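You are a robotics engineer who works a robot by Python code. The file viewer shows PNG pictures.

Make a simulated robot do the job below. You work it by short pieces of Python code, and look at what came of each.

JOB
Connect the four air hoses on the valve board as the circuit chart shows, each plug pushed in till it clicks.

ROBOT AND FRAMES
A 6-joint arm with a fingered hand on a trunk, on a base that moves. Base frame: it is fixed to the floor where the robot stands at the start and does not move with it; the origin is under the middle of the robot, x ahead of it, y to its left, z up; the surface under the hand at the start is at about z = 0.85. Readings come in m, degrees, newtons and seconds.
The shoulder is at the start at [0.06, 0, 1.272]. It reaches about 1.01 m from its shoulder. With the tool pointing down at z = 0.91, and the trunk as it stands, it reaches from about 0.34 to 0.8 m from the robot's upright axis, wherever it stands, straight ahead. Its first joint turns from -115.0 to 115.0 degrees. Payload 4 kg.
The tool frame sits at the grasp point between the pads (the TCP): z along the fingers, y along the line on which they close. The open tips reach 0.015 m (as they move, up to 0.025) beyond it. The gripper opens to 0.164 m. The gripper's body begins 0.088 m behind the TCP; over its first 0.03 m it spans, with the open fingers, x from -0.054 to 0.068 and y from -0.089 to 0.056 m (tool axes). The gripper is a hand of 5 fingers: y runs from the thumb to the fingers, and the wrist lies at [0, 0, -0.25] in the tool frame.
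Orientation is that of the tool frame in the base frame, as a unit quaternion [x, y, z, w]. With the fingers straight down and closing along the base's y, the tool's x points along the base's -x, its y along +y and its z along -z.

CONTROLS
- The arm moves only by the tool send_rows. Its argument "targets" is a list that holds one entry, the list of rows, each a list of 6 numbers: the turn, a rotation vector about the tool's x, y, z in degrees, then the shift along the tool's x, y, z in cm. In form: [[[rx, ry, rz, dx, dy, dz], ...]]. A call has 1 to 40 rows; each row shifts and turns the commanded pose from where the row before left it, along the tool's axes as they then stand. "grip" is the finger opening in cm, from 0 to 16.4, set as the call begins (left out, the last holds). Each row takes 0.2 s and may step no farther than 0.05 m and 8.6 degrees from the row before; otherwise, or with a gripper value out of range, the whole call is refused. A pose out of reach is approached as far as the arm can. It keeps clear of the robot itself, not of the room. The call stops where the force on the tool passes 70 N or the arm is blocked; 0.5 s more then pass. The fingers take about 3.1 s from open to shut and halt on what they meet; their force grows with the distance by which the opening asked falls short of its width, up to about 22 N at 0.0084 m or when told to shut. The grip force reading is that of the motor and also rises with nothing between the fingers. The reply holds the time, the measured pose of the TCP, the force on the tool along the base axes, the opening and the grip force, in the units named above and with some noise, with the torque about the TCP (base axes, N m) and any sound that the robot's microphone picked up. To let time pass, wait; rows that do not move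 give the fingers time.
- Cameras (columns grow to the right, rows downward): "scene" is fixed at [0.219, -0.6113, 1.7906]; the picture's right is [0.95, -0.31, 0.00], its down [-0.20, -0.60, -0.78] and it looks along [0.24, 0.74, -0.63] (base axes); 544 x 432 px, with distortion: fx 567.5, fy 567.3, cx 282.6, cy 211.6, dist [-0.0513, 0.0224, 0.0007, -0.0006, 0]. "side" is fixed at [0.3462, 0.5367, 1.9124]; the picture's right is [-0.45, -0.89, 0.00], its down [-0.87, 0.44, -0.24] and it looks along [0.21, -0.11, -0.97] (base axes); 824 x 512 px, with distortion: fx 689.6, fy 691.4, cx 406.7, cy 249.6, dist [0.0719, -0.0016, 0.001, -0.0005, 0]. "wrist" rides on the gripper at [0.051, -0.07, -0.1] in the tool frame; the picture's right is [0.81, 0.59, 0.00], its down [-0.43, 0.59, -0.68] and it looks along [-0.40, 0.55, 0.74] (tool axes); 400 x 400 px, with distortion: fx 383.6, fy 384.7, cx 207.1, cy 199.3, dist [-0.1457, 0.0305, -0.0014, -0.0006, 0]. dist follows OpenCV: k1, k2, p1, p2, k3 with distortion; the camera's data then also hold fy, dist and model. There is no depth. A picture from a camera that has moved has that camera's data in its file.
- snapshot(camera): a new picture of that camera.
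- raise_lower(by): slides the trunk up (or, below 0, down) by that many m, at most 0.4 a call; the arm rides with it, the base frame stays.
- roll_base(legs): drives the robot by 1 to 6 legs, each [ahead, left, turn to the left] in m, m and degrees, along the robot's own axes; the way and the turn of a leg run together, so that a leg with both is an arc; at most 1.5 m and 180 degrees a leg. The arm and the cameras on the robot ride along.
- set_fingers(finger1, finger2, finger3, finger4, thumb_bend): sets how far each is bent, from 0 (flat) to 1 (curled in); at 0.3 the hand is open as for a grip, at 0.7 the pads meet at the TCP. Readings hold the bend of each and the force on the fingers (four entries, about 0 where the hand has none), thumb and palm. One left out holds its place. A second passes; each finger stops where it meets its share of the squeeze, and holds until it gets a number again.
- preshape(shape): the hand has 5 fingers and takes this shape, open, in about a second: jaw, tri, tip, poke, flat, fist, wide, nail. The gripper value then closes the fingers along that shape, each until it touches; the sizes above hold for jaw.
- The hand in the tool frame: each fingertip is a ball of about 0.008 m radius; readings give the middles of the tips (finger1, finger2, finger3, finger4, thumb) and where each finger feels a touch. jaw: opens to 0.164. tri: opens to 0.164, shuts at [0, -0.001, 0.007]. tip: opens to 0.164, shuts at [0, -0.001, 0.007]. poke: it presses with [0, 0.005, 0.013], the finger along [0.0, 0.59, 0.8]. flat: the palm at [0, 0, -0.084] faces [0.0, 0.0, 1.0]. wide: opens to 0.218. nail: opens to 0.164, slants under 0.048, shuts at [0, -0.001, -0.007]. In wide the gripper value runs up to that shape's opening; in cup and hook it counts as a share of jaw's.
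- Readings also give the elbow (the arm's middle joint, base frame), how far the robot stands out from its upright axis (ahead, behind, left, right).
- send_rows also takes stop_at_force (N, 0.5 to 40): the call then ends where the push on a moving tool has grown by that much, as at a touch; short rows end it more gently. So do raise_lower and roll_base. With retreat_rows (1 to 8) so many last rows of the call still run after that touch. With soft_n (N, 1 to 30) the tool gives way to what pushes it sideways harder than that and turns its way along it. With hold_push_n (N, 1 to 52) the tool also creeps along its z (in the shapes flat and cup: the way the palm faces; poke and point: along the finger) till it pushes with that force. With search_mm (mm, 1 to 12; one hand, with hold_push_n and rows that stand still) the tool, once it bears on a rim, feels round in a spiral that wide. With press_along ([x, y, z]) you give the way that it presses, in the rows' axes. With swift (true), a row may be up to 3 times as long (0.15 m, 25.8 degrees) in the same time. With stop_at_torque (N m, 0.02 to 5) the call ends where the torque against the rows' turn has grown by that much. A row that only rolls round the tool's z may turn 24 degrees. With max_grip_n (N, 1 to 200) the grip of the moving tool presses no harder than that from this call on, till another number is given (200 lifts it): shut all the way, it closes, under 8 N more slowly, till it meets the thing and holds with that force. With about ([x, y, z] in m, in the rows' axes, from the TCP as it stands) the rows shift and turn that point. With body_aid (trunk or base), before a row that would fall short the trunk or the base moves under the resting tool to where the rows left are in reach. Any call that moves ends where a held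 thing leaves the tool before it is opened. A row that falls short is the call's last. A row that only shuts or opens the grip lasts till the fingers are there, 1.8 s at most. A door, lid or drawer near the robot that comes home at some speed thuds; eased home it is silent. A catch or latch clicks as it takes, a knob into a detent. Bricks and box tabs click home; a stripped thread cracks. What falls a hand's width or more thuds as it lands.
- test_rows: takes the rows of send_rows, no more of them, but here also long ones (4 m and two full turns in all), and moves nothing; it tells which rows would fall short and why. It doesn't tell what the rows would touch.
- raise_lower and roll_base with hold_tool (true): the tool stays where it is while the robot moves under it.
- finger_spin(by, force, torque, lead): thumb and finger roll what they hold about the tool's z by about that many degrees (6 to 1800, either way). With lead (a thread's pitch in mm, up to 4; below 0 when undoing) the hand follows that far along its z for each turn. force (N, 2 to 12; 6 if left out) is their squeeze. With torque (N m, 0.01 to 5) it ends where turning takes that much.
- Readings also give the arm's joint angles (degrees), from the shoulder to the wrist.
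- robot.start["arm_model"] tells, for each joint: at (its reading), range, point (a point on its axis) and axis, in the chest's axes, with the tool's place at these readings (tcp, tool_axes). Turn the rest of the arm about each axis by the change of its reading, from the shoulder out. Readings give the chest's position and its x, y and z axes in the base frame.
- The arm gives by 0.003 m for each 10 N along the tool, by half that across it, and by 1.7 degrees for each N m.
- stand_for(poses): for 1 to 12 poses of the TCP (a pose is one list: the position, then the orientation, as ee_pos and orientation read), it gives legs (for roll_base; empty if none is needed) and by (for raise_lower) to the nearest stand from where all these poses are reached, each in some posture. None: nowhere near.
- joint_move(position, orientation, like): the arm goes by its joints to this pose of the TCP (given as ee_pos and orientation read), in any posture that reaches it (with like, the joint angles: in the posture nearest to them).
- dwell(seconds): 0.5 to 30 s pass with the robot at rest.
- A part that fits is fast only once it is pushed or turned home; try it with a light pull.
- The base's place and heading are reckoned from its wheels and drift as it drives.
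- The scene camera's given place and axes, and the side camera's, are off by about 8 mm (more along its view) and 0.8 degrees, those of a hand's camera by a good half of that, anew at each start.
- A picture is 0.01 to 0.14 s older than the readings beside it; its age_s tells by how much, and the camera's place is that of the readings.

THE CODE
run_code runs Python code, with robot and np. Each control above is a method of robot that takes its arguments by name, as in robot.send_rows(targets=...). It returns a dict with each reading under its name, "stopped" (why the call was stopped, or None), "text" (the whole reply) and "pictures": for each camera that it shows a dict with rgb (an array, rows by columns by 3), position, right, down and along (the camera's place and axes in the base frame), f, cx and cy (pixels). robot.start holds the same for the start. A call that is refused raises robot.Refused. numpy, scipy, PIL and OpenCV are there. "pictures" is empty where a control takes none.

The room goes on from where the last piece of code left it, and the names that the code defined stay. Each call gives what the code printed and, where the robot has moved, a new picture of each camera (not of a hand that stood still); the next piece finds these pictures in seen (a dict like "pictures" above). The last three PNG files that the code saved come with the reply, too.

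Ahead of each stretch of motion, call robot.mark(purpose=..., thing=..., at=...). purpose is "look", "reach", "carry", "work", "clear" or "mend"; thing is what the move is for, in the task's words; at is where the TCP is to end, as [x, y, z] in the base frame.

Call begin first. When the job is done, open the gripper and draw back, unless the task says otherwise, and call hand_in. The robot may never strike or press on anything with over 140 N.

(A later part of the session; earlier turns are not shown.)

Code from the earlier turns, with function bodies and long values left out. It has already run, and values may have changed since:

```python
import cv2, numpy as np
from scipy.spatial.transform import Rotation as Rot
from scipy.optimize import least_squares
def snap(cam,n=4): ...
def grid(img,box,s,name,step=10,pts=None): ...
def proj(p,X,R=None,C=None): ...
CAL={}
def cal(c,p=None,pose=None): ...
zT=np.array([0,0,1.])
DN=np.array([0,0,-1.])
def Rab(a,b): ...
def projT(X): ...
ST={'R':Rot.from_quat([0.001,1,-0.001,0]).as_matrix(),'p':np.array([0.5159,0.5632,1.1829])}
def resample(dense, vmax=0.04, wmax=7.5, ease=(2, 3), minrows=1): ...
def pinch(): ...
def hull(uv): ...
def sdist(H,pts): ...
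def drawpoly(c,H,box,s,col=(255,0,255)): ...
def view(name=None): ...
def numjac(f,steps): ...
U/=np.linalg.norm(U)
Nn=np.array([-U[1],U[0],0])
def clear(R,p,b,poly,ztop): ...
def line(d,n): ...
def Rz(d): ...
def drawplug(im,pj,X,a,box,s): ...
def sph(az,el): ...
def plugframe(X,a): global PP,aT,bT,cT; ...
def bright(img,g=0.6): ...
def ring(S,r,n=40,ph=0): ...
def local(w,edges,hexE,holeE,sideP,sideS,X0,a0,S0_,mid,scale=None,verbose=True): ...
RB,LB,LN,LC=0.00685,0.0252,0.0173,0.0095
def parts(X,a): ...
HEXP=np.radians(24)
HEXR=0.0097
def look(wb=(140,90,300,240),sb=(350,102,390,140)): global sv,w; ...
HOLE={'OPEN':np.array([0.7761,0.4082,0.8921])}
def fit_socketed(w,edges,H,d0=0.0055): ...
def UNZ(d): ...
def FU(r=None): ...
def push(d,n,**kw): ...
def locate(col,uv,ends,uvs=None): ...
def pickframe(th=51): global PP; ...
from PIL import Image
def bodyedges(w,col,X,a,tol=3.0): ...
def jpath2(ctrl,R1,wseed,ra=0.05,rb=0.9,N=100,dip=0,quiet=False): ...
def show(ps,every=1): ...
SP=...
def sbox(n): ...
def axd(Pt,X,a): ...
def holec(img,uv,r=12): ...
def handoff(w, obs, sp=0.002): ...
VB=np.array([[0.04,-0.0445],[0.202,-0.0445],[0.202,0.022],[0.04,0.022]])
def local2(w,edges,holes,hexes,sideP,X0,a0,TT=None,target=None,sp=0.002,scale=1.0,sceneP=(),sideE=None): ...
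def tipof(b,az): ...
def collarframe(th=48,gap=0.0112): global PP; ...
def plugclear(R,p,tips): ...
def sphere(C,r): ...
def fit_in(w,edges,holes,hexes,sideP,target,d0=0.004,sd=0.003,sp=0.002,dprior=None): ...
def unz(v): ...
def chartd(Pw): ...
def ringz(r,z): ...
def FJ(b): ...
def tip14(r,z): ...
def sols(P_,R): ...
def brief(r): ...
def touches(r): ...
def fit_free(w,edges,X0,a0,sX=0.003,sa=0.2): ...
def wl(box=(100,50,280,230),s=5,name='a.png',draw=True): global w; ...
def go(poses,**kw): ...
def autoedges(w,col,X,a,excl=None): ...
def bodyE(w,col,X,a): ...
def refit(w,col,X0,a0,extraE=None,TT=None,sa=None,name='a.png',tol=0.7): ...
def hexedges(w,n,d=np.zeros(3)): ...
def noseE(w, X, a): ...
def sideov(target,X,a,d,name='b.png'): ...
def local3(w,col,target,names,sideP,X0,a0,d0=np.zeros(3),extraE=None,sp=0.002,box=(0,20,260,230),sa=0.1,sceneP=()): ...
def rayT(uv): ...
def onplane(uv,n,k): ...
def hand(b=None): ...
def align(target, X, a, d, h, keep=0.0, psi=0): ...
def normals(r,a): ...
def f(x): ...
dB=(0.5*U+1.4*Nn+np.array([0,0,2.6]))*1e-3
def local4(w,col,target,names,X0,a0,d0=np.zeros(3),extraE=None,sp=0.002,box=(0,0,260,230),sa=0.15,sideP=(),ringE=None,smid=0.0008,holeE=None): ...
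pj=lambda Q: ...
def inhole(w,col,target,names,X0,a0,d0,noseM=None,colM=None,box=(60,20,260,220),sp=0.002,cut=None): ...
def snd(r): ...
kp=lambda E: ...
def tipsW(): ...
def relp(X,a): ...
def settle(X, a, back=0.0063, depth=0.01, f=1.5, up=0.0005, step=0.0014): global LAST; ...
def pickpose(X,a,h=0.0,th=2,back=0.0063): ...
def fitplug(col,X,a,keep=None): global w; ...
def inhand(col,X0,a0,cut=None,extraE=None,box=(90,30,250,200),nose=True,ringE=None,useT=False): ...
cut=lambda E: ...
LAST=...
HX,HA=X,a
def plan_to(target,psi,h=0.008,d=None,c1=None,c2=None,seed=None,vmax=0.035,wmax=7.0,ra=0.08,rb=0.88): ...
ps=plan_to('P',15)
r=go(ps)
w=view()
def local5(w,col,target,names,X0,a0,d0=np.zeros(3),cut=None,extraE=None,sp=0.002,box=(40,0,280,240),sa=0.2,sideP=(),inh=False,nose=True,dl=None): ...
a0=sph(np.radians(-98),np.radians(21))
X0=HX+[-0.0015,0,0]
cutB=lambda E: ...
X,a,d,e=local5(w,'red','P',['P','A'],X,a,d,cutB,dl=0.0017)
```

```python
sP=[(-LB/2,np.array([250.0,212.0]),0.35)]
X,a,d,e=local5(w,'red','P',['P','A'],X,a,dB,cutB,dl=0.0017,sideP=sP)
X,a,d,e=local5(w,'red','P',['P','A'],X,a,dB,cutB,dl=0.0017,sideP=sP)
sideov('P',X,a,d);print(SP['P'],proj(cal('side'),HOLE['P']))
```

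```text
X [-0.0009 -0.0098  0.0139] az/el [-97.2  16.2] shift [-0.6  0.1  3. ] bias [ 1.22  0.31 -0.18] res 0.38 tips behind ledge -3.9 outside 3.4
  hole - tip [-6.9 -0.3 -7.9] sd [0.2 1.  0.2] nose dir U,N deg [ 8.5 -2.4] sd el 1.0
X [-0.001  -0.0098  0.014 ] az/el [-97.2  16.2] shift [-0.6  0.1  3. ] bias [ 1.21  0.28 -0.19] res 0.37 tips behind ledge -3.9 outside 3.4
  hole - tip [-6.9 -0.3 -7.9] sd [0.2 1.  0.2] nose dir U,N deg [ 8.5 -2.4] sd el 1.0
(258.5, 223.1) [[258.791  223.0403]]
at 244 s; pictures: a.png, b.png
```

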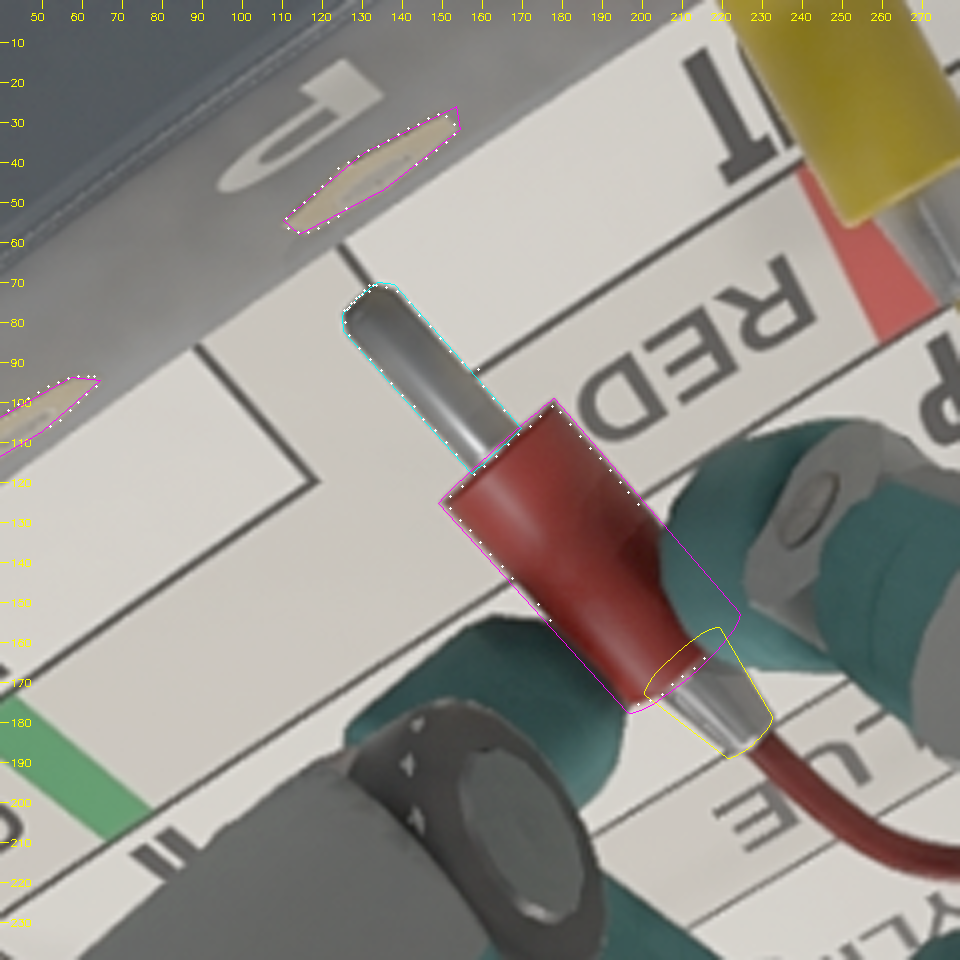

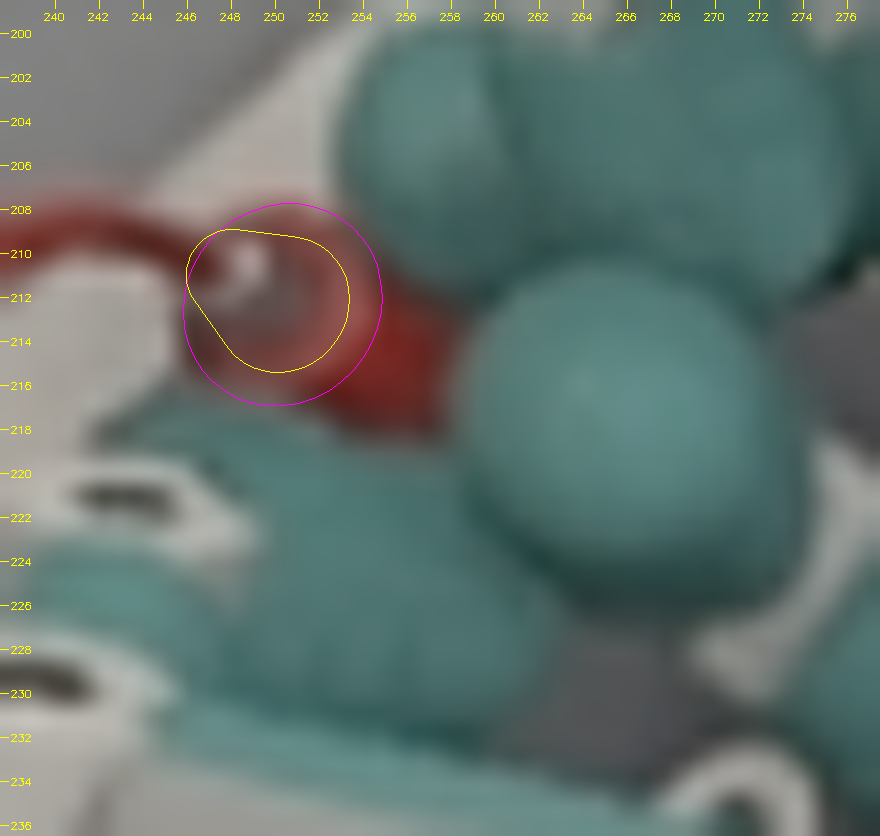

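```python
HX,HA=X,a;dP=d
ps=align('P',HX,HA,dP,0.002,psi=15);show(ps)
robot.mark(purpose='carry',thing='red hose plug to valve port P',at=ps[-1][1].round(4).tolist())
r=go(ps);normals(r,HA);print(FU(r))
w=view();sv=snap('side')
X,a,d,e=local5(w,'red','P',['P','A'],HX,HA,dP,cutB,dl=0.0017,sp=0.001);sideov('P',X,a,d)
```

```text
0 [ 0.106 -0.   ] 0.902 a [ 0.13 -0.03 -0.99] z [-0.24  0.91 -0.34] 0.041 [-35.  61. 102.   4. -53.  -1.]
1 [ 0.103 -0.   ] 0.9 a [ 0.08 -0.02 -1.  ] z [-0.25  0.92 -0.32] 0.038 [-35.  63. 102.   4. -56.   2.]
2 [ 0.101 -0.   ] 0.898 a [ 0.03 -0.01 -1.  ] z [-0.25  0.92 -0.29] 0.035 [-35.  64. 102.   4. -58.   5.]
3 [ 0.101 -0.   ] 0.897 a [-0.  0. -1.] z [-0.25  0.93 -0.28] 0.033 [-35.  64. 101.   4. -59.   6.]
{'t': 245.5, 'ee_pos': [0.7032, 0.6222, 0.9395], 'ft_force': [-0.5, 0.4, -0.2], 'ft_torque': [-0.01, 0.02, 0.0], 'grasp_force': 1.2, 'finger forces': [1.5, 0.1, 0.0, 1.4, 0.0, 0.0], 'joint angles': [-34.9, 63.6, 0.0, 102.1, 3.7, -59.6, 6.2]}
  bend [0.67, 0.76, 0.75, 0.67, 1.0] tips [0.0116, -0.0025, 0.0082] [-0.0131, -0.0023, 0.0084] [('touch', [[0.0061, -0.0026, 0.0101], None, None, [-0.0072, -0.001, 0.0095], None])]
read-cmd mm [ 0.9  0.  -0.7] deg [-0.17  0.03  0.22]
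  f1 force 1.5 touch-tip (a,b,c) mm [1.3 1.6 5.4]
  f4 force 1.4 touch-tip (a,b,c) mm [-1.6  1.6 -5.7]
[-0.5 -0.4 -0.2]
X [-0.0006 -0.0101  0.0134] az/el [-97.5  16.5] shift [-0.2  0.2  1.9] bias [ 1.39  0.47 -0.25] res 0.33 tips behind ledge -3.9 outside 2.8
  hole - tip [ 0.5  0.6 -3. ] sd [0.4 1.1 0.1] nose dir U,N deg [0.3 0.3] sd el 1.0
at 245 s; pictures: scene, wrist, side, a.png, b.png
```

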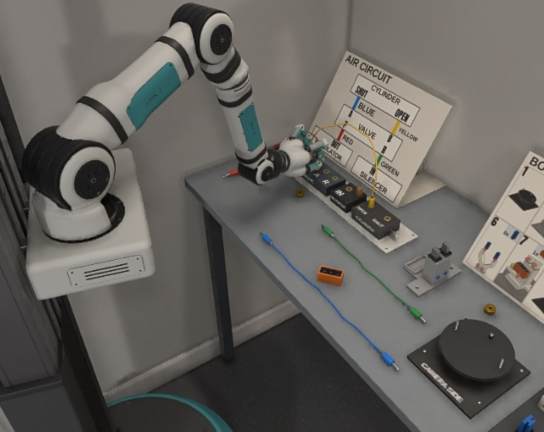

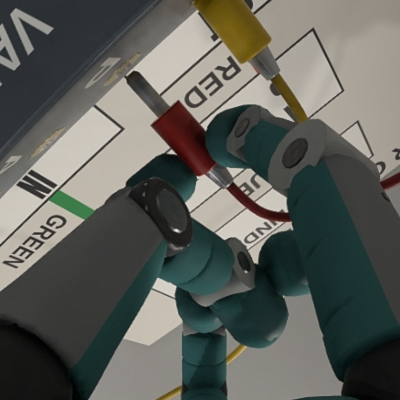

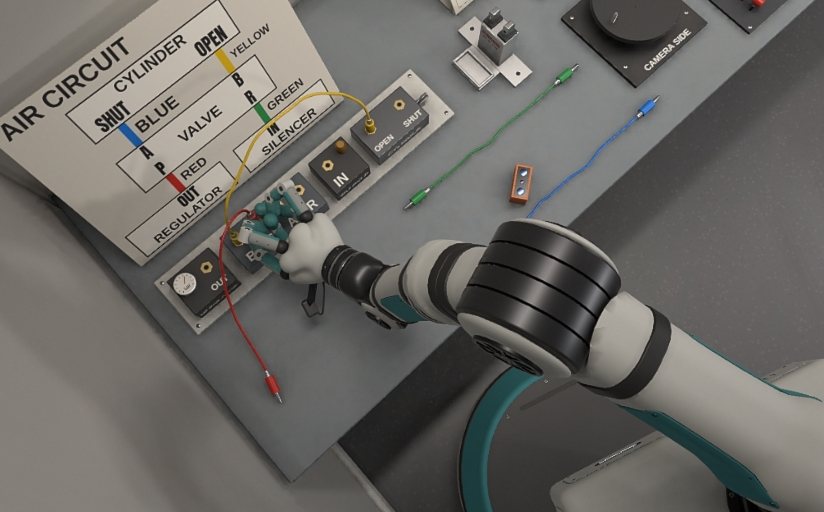

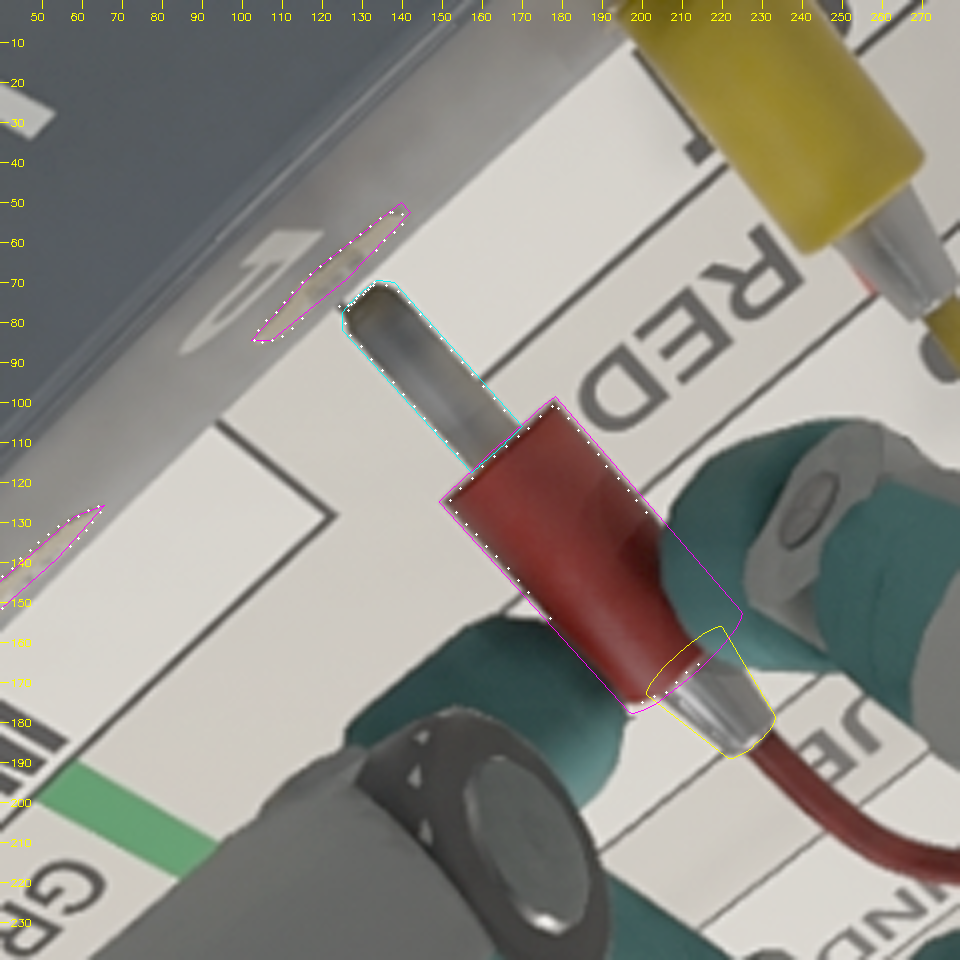

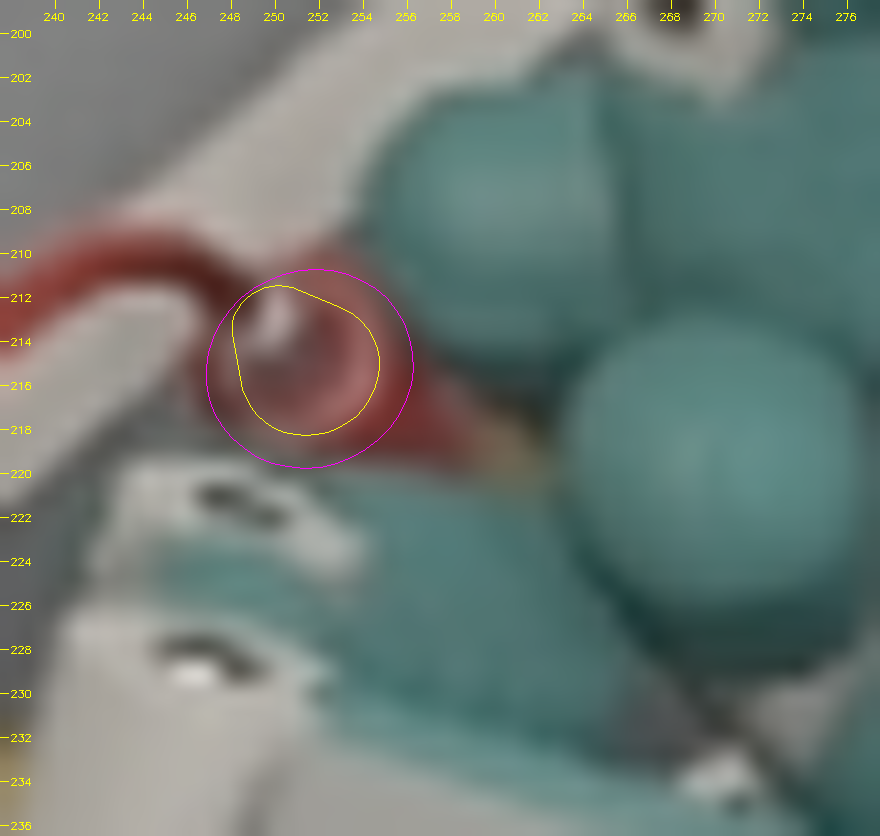

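```python
HX,HA=X,a;dP=d
robot.mark(purpose='carry',thing='red hose plug into valve port P',at=(ST['p']+[0,0,-0.007]).round(4).tolist())
p0=ST['p'].copy();R0=ST['R'].copy();dv=(0.3*U-0.3*Nn)*1e-3
ps=[(R0,p0+dv+[0,0,-z]) for z in(0.002,0.004,0.0055,0.0068)];ps+=[ps[-1]]*2
r=go(ps);print(FU(r));normals(r,HA)
w=view();sv=snap('side')
X,a,d,e=local5(w,'red','P',['A'],HX,HA,dP,cutB,dl=0.0017,sp=0.001,inh=True,nose=False);sideov('P',X,a,d)
```

```text
{'t': 246.7, 'ee_pos': [0.7013, 0.6226, 0.9337], 'ft_force': [1.0, -0.6, 0.1], 'mean force': [0.35, 0.25, -0.28], 'ft_torque': [0.01, -0.03, 0.0], 'grasp_force': 1.9, 'finger forces': [1.6, 0.1, 0.0, 1.5, 0.0, 0.1], 'joint angles': [-34.9, 64.6, 0.0, 101.4, 3.6, -59.9, 6.1]}
  bend [0.67, 0.76, 0.75, 0.67, 1.0] tips [0.0118, -0.0044, 0.0088] [-0.0131, -0.0023, 0.0084] [('touch', [[0.0065, -0.0017, 0.0105], None, None, [-0.0069, -0.0021, 0.0097], None])]
read-cmd mm [-0.8  0.8  0.3] deg [-0.22 -0.05  0.16]
[-0.1  0.4 -0.3]
  f1 force 1.6 touch-tip (a,b,c) mm [-1.4  2.2  5.6]
  f4 force 1.5 touch-tip (a,b,c) mm [-0.6  1.5 -6.1]
X [-0.0013 -0.0095  0.0145] az/el [-98.1  15.5] shift [0.3 0.2 1.4] bias [ 1.15  0.3  -0.42] res 0.27 tips behind ledge -5.1 outside 4.1
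  hole - tip [-0.2  0.1  3.1] sd [0.4 0.4 0.2] nose dir U,N deg [ 1.1 -0.5] sd el 1.1
at 247 s; pictures: scene, wrist, side, a.png, b.png
```

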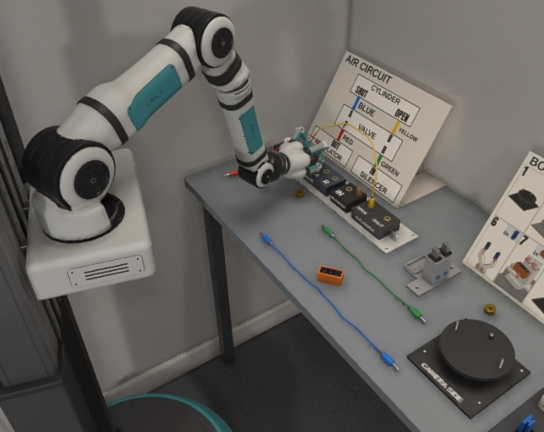

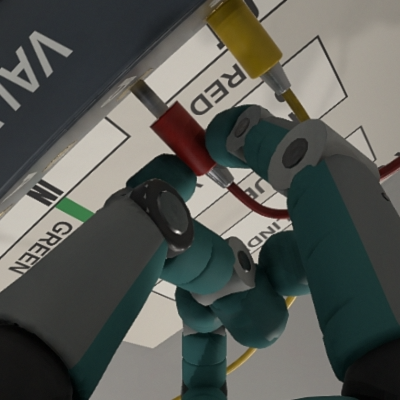

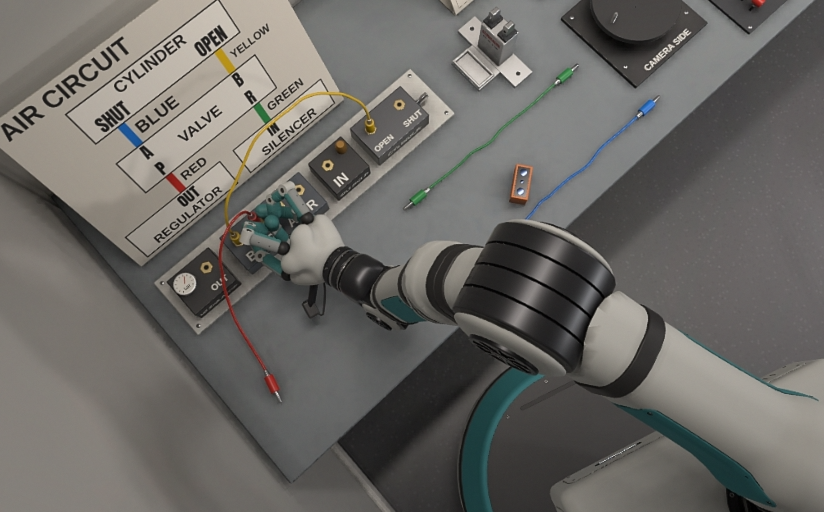

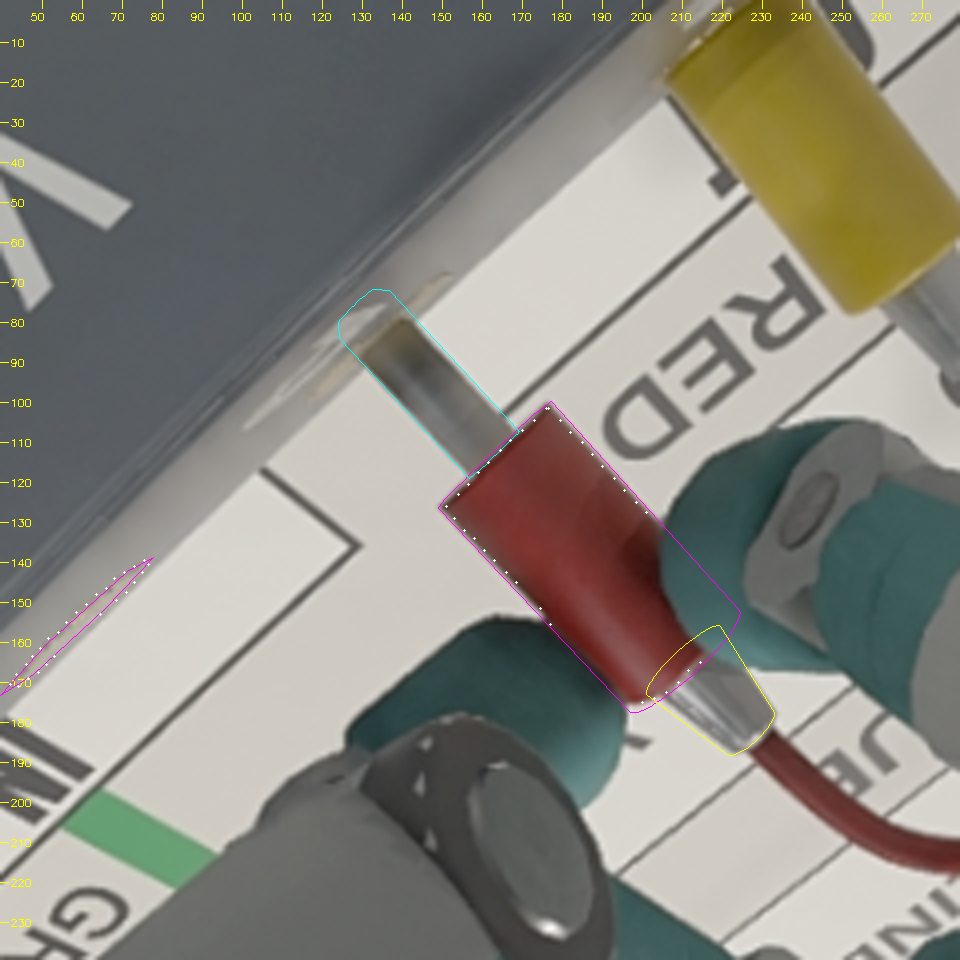

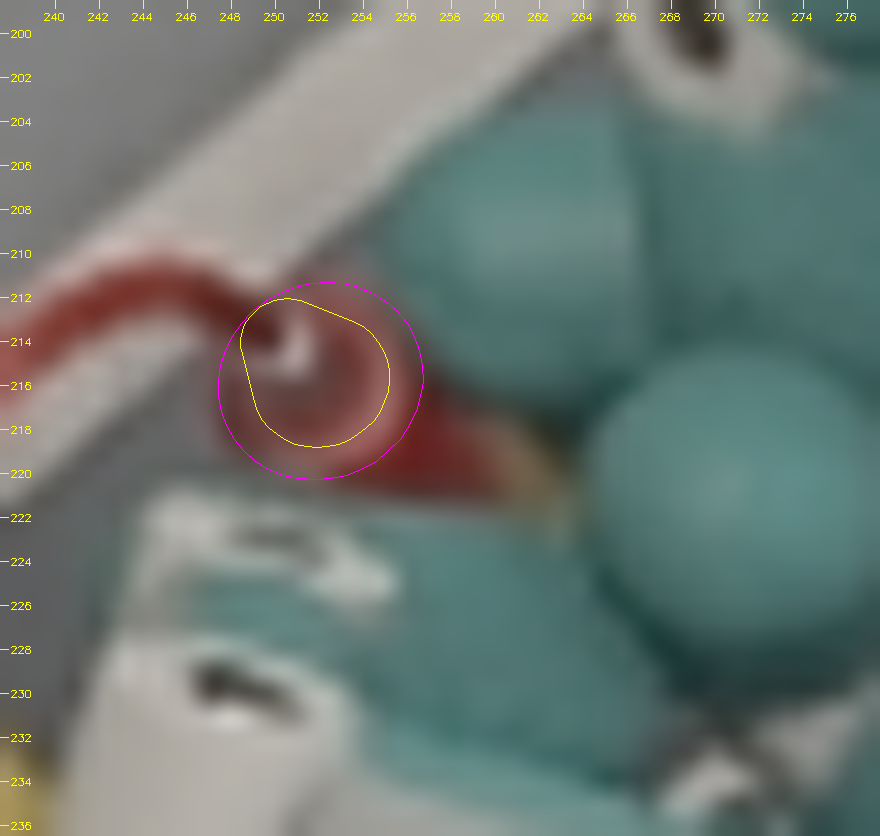

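```python
HX,HA=X,a;dP=d
robot.mark(purpose='work',thing='feed the red plug into port P',at=(ST['p']+[0,0,-0.006]).round(4).tolist())
r=push((0.7,0,-2.5),3);normals(r,HA)
w=view();X,a,d,e=local5(w,'red','P',['A'],HX,HA,dP,cutB,dl=0.0017,sp=0.001,inh=True,nose=False)
```

```text
{'t': 247.8, 'ee_pos': [0.7021, 0.6221, 0.9315], 'ft_force': [-0.5, -0.6, 1.4], 'mean force': [-0.11, 0.17, 0.93], 'ft_torque': [0.02, -0.04, -0.02], 'grasp_force': 1.6, 'finger forces': [1.6, 0.0, 0.1, 1.5, 0.0, 0.0], 'joint angles': [-34.8, 65.0, 0.0, 101.2, 3.6, -60.1, 6.2]}
  bend [0.67, 0.76, 0.75, 0.67, 1.0] tips [0.0119, -0.0029, 0.0079] [-0.0132, -0.0011, 0.008] [('touch', [[0.006, -0.0012, 0.0097], None, None, [-0.0059, -0.002, 0.0105], None])]
read-cmd mm [-0.2  1.   0.6] deg [-0.2  -0.16  0.05]
F (U,N,z) [-0.2 -0.1  0.9]
  f1 force 1.6 touch-tip (a,b,c) mm [-0.3  2.   6.1]
  f4 force 1.5 touch-tip (a,b,c) mm [ 0.5  2.4 -7.4]
X [-0.0008 -0.0082  0.0142] az/el [-97.7  16.5] shift [0.4 0.6 1.1] bias [ 1.22  0.3  -0.59] res 0.26 tips behind ledge -4.9 outside 4.2
  hole - tip [-0.1 -0.1  3.9] sd [0.4 0.4 0.2] nose dir U,N deg [0.5 0.4] sd el 1.1
at 248 s; pictures: scene, wrist, side, a.png
```

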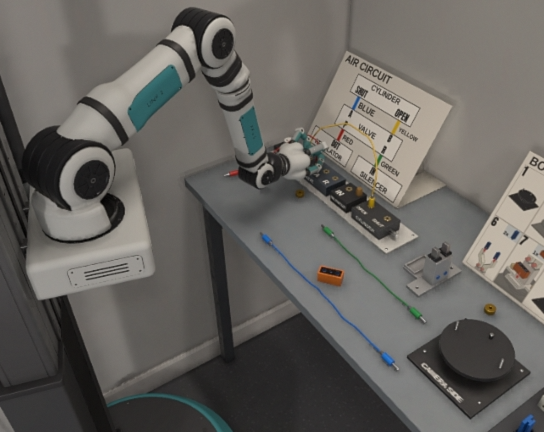

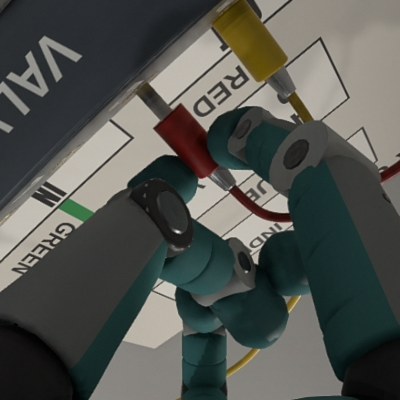

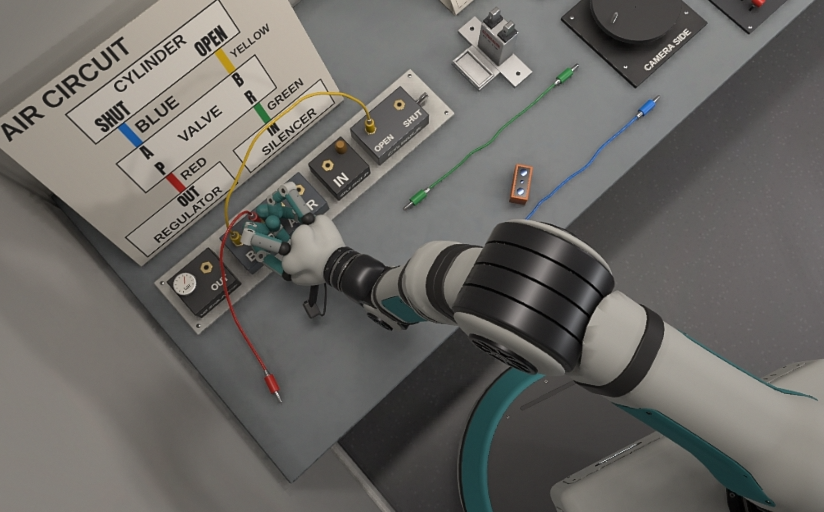

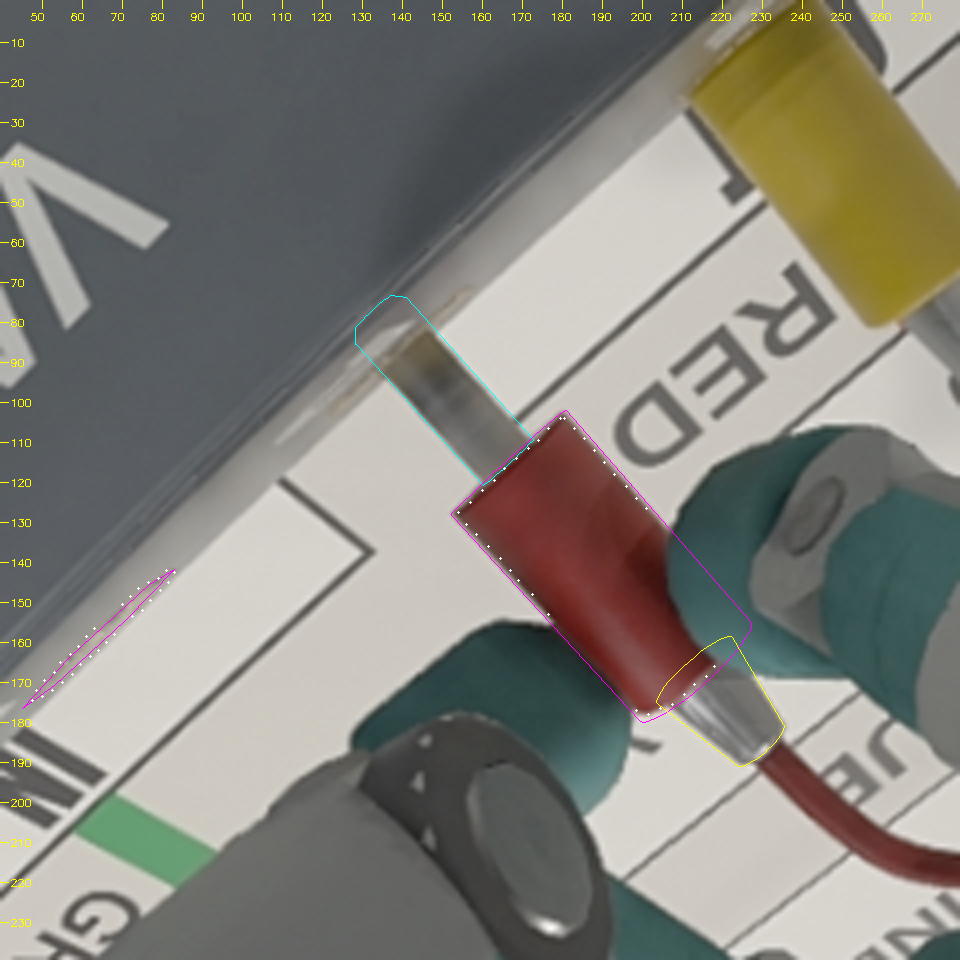

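```python
HX,HA=X,a;dP=d
r=push((0,0,-0.5),1,max_grip_n=14);normals(r,HA)
if max(r['finger forces'])<2.3:
    r=robot.set_fingers(finger1=0.76,finger4=0.76);LAST=r;brief(r);print(FU(r));normals(r,HA)
w=view();X,a,d,e=local5(w,'red','P',['A'],HX,HA,dP,cutB,dl=0.0017,sp=0.001,inh=True,nose=False)
```

```text
{'t': 248.6, 'ee_pos': [0.7021, 0.6221, 0.9314], 'ft_force': [0.2, 0.1, 0.9], 'mean force': [-0.15, 0.0, 1.04], 'ft_torque': [0.0, 0.0, 0.0], 'grasp_force': 2.1, 'finger forces': [1.5, 0.1, 0.0, 1.6, 0.0, 0.1], 'joint angles': [-34.8, 65.0, 0.0, 101.2, 3.6, -60.1, 6.2]}
  bend [0.67, 0.76, 0.75, 0.67, 1.0] tips [0.0119, -0.0029, 0.0079] [-0.0132, -0.0011, 0.008] [('touch', [[0.0061, -0.0009, 0.0107], None, None, [-0.0058, -0.0017, 0.0107], None])]
read-cmd mm [-0.2  1.   1. ] deg [-0.2  -0.16  0.05]
F (U,N,z) [-0.  -0.1  1. ]
  f1 force 1.5 touch-tip (a,b,c) mm [-0.4  3.   6. ]
  f4 force 1.6 touch-tip (a,b,c) mm [ 0.4  2.7 -7.4]
{'t': 249.5, 'ee_pos': [0.7021, 0.622, 0.9313], 'ft_force': [0.0, -0.5, 1.0], 'mean force': [-0.11, -0.12, 1.12], 'ft_torque': [-0.01, 0.01, -0.01], 'grasp_force': 3.8, 'finger forces': [4.1, 0.0, 0.1, 4.1, 0.0, 0.1], 'joint angles': [-34.8, 65.0, 0.0, 101.2, 3.6, -60.1, 6.2]}
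  bend [0.67, 0.76, 0.75, 0.68, 1.0] tips [0.0115, -0.003, 0.0079] [-0.0114, -0.0011, 0.0081] [('touch', [[0.0059, -0.0014, 0.0095], None, None, [-0.0067, -0.001, 0.01], None])]
[ 0.1 -0.1  1.1]
  f1 force 4.1 touch-tip (a,b,c) mm [-0.3  1.8  5.8]
  f4 force 4.1 touch-tip (a,b,c) mm [-0.2  2.  -4.6]
X [-0.0007 -0.0079  0.0145] az/el [-98.1  16.1] shift [0.5 0.8 0.8] bias [ 1.22  0.3  -0.62] res 0.28 tips behind ledge -5.1 outside 4.6
  hole - tip [-0.1 -0.   3.9] sd [0.4 0.4 0.2] nose dir U,N deg [0.9 0.1] sd el 1.2
at 250 s; pictures: scene, wrist, side, a.png
```

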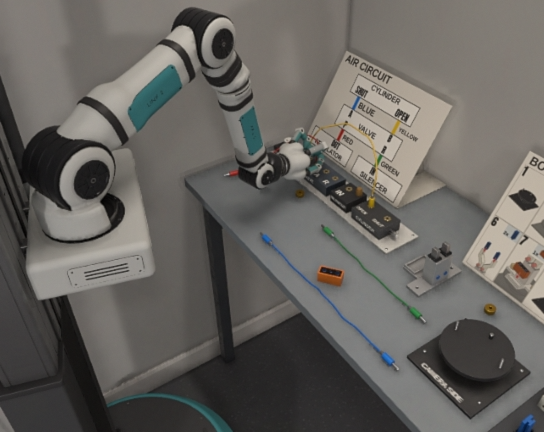

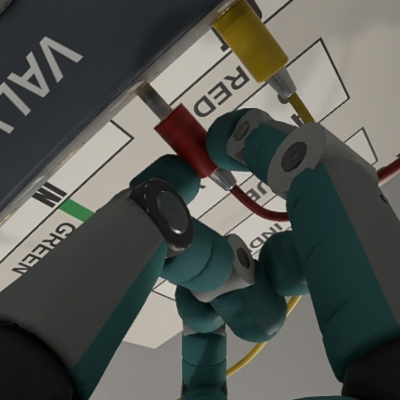

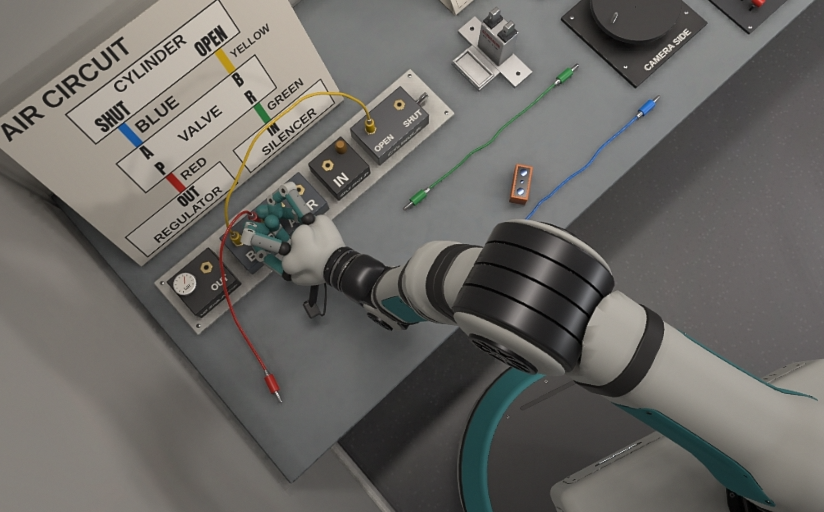

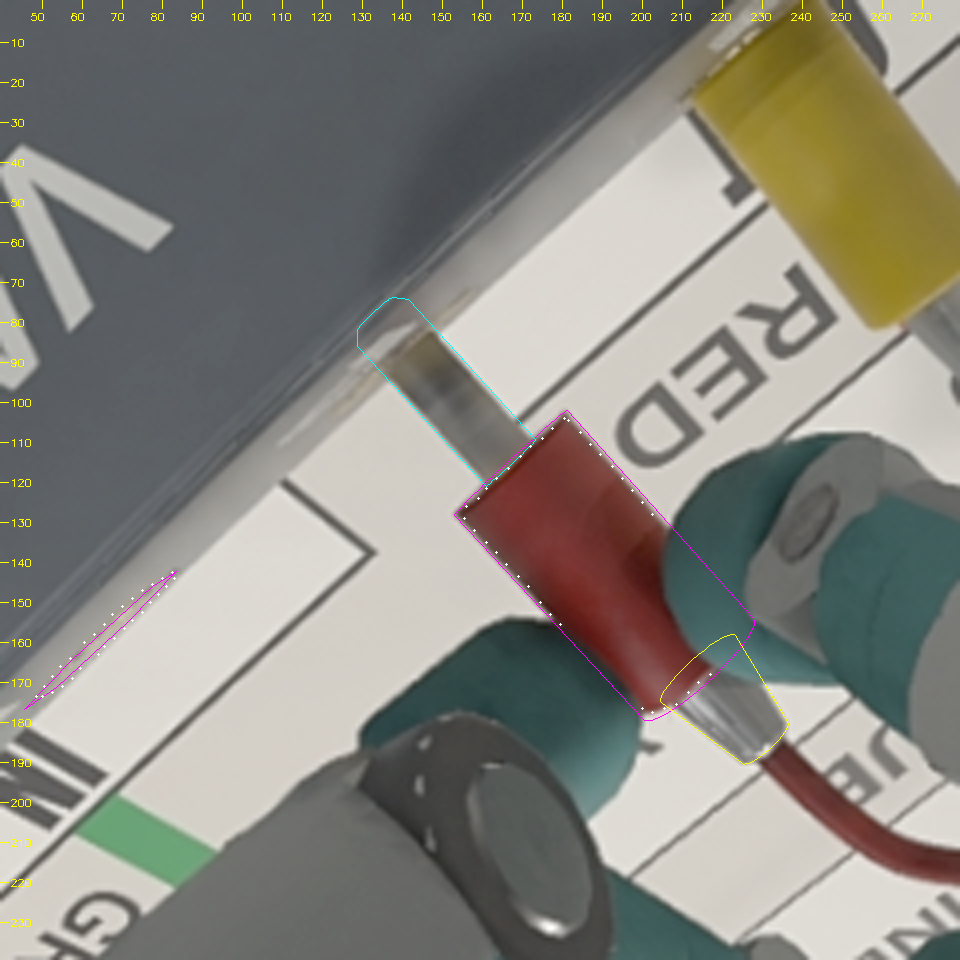

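```python
HX,HA=X,a;dP=d
r=push((0.3,0,-2.3),2);normals(r,HA)
w=view();X,a,d,e=local5(w,'red','P',['A'],HX,HA,dP,cutB,dl=0.0017,sp=0.001,inh=True,nose=False)
```

```text
{'t': 250.4, 'ee_pos': [0.7017, 0.6212, 0.9294], 'ft_force': [-0.2, 0.5, 2.6], 'mean force': [0.06, 0.02, 2.54], 'ft_torque': [0.01, -0.03, 0.02], 'grasp_force': 4.3, 'finger forces': [4.3, 0.0, 0.0, 4.2, 0.0, 0.0], 'joint angles': [-34.7, 65.3, 0.0, 101.0, 3.4, -60.3, 6.2]}
  bend [0.67, 0.76, 0.75, 0.68, 1.0] tips [0.0115, -0.003, 0.0079] [-0.0112, -0.0011, 0.0072] [('touch', [[0.0059, 0.0, 0.0096], None, None, [-0.006, -0.0012, 0.0101], None])]
read-cmd mm [-0.7  0.4  1.3] deg [-0.22 -0.05  0.16]
F (U,N,z) [-0.   0.1  2.5]
  f1 force 4.3 touch-tip (a,b,c) mm [-1.6  2.2  6. ]
  f4 force 4.2 touch-tip (a,b,c) mm [ 0.2  3.  -5.2]
X [-0.0003 -0.007   0.0143] az/el [-98.   17.1] shift [0.4 1.2 0.3] bias [ 1.22  0.3  -0.77] res 0.28 tips behind ledge -5.9 outside 5.0
  hole - tip [-0.  -0.2  4.8] sd [0.3 0.4 0.2] nose dir U,N deg [0.6 1.1] sd el 1.1
at 251 s; pictures: scene, wrist, side, a.png
```

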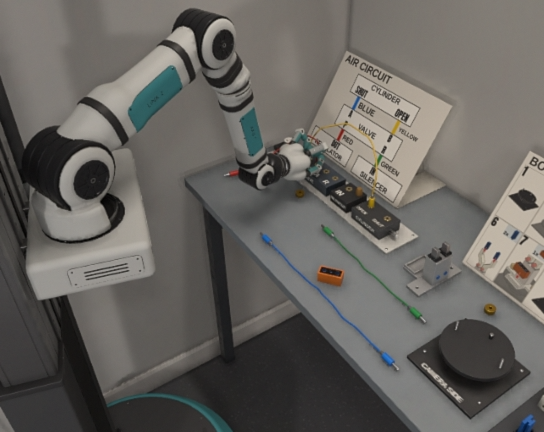

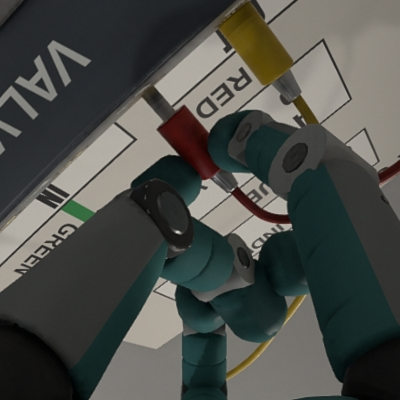

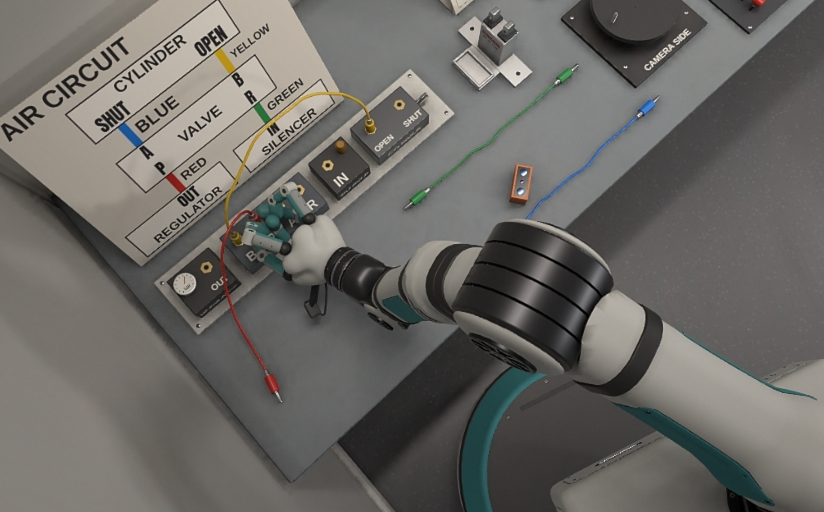

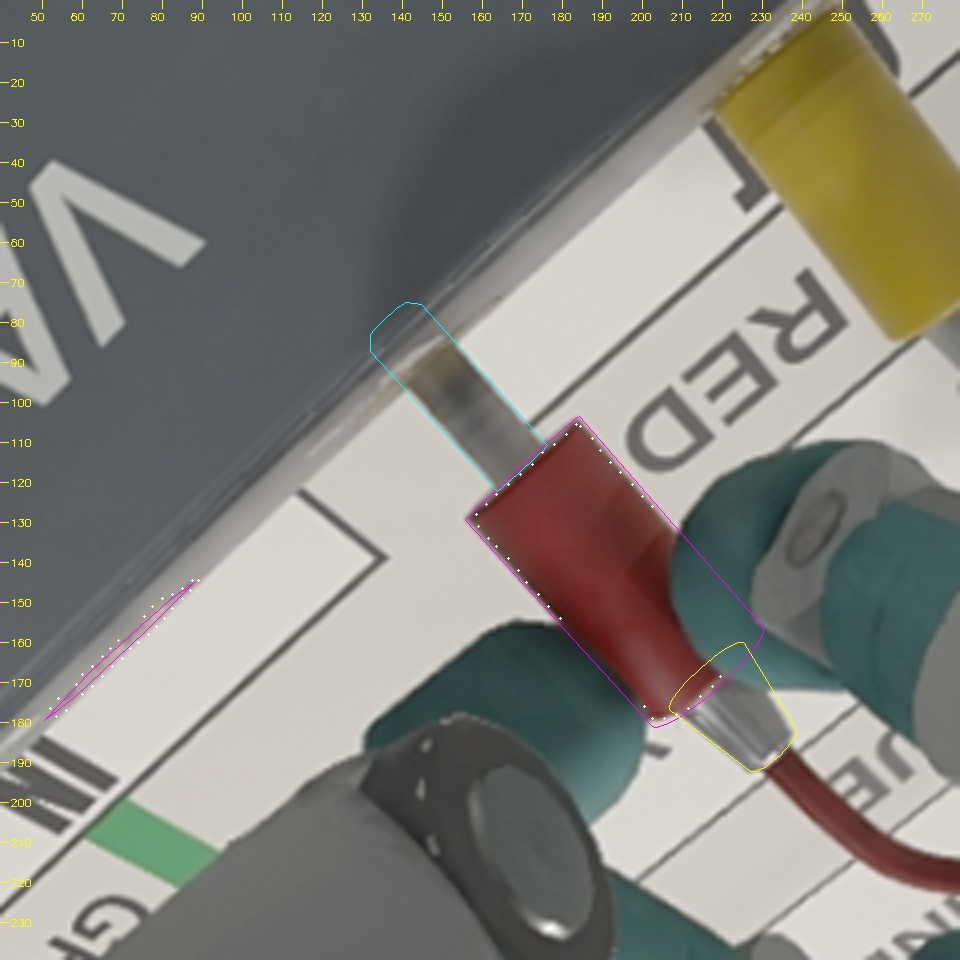

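```python
HX,HA=X,a;dP=d
robot.mark(purpose='reach',thing='collar of the red plug in port P',at=(ST['p']+[0,0,0.012]).round(4).tolist())
r=robot.set_fingers(finger1=0.652,finger4=0.652);LAST=r;brief(r);print(FU(r))
w=view();sv=snap('side');cutO=lambda E:~((E[:,0]>218)&(E[:,1]>140)&(E[:,1]<168))
X,a,d,e=local5(w,'red','P',['A'],HX,HA,dP,cutO,sp=0.0007,inh=True,nose=False);sideov('P',X,a,d)
```

```text
{'t': 251.8, 'ee_pos': [0.7019, 0.6208, 0.929], 'ft_force': [-0.2, 0.2, 0.4], 'mean force': [0.09, 0.06, 0.72], 'ft_torque': [0.01, -0.01, -0.02], 'grasp_force': 0.0, 'finger forces': [0.0, 0.1, 0.0, 0.0, 0.0, 0.0], 'joint angles': [-34.7, 65.4, 0.0, 101.0, 3.4, -60.3, 6.2]}
  bend [0.65, 0.76, 0.75, 0.65, 1.0] tips [0.0165, -0.0049, 0.0069] [-0.0168, -0.0046, 0.0066] []
[-0.   0.1  0.7]
X [ 0.0008 -0.0058  0.0149] az/el [-99.6  16.5] shift [-2.7  1.5  1.2] bias [ 0.96  0.3  -4.64] res 1.15 tips behind ledge -9.4 outside 7.5
  hole - tip [-2.9 -0.4  4.6] sd [0.4 0.5 0.3] nose dir U,N deg [2.2 0.9] sd el 1.5
at 252 s; pictures: scene, wrist, side, a.png, b.png
```

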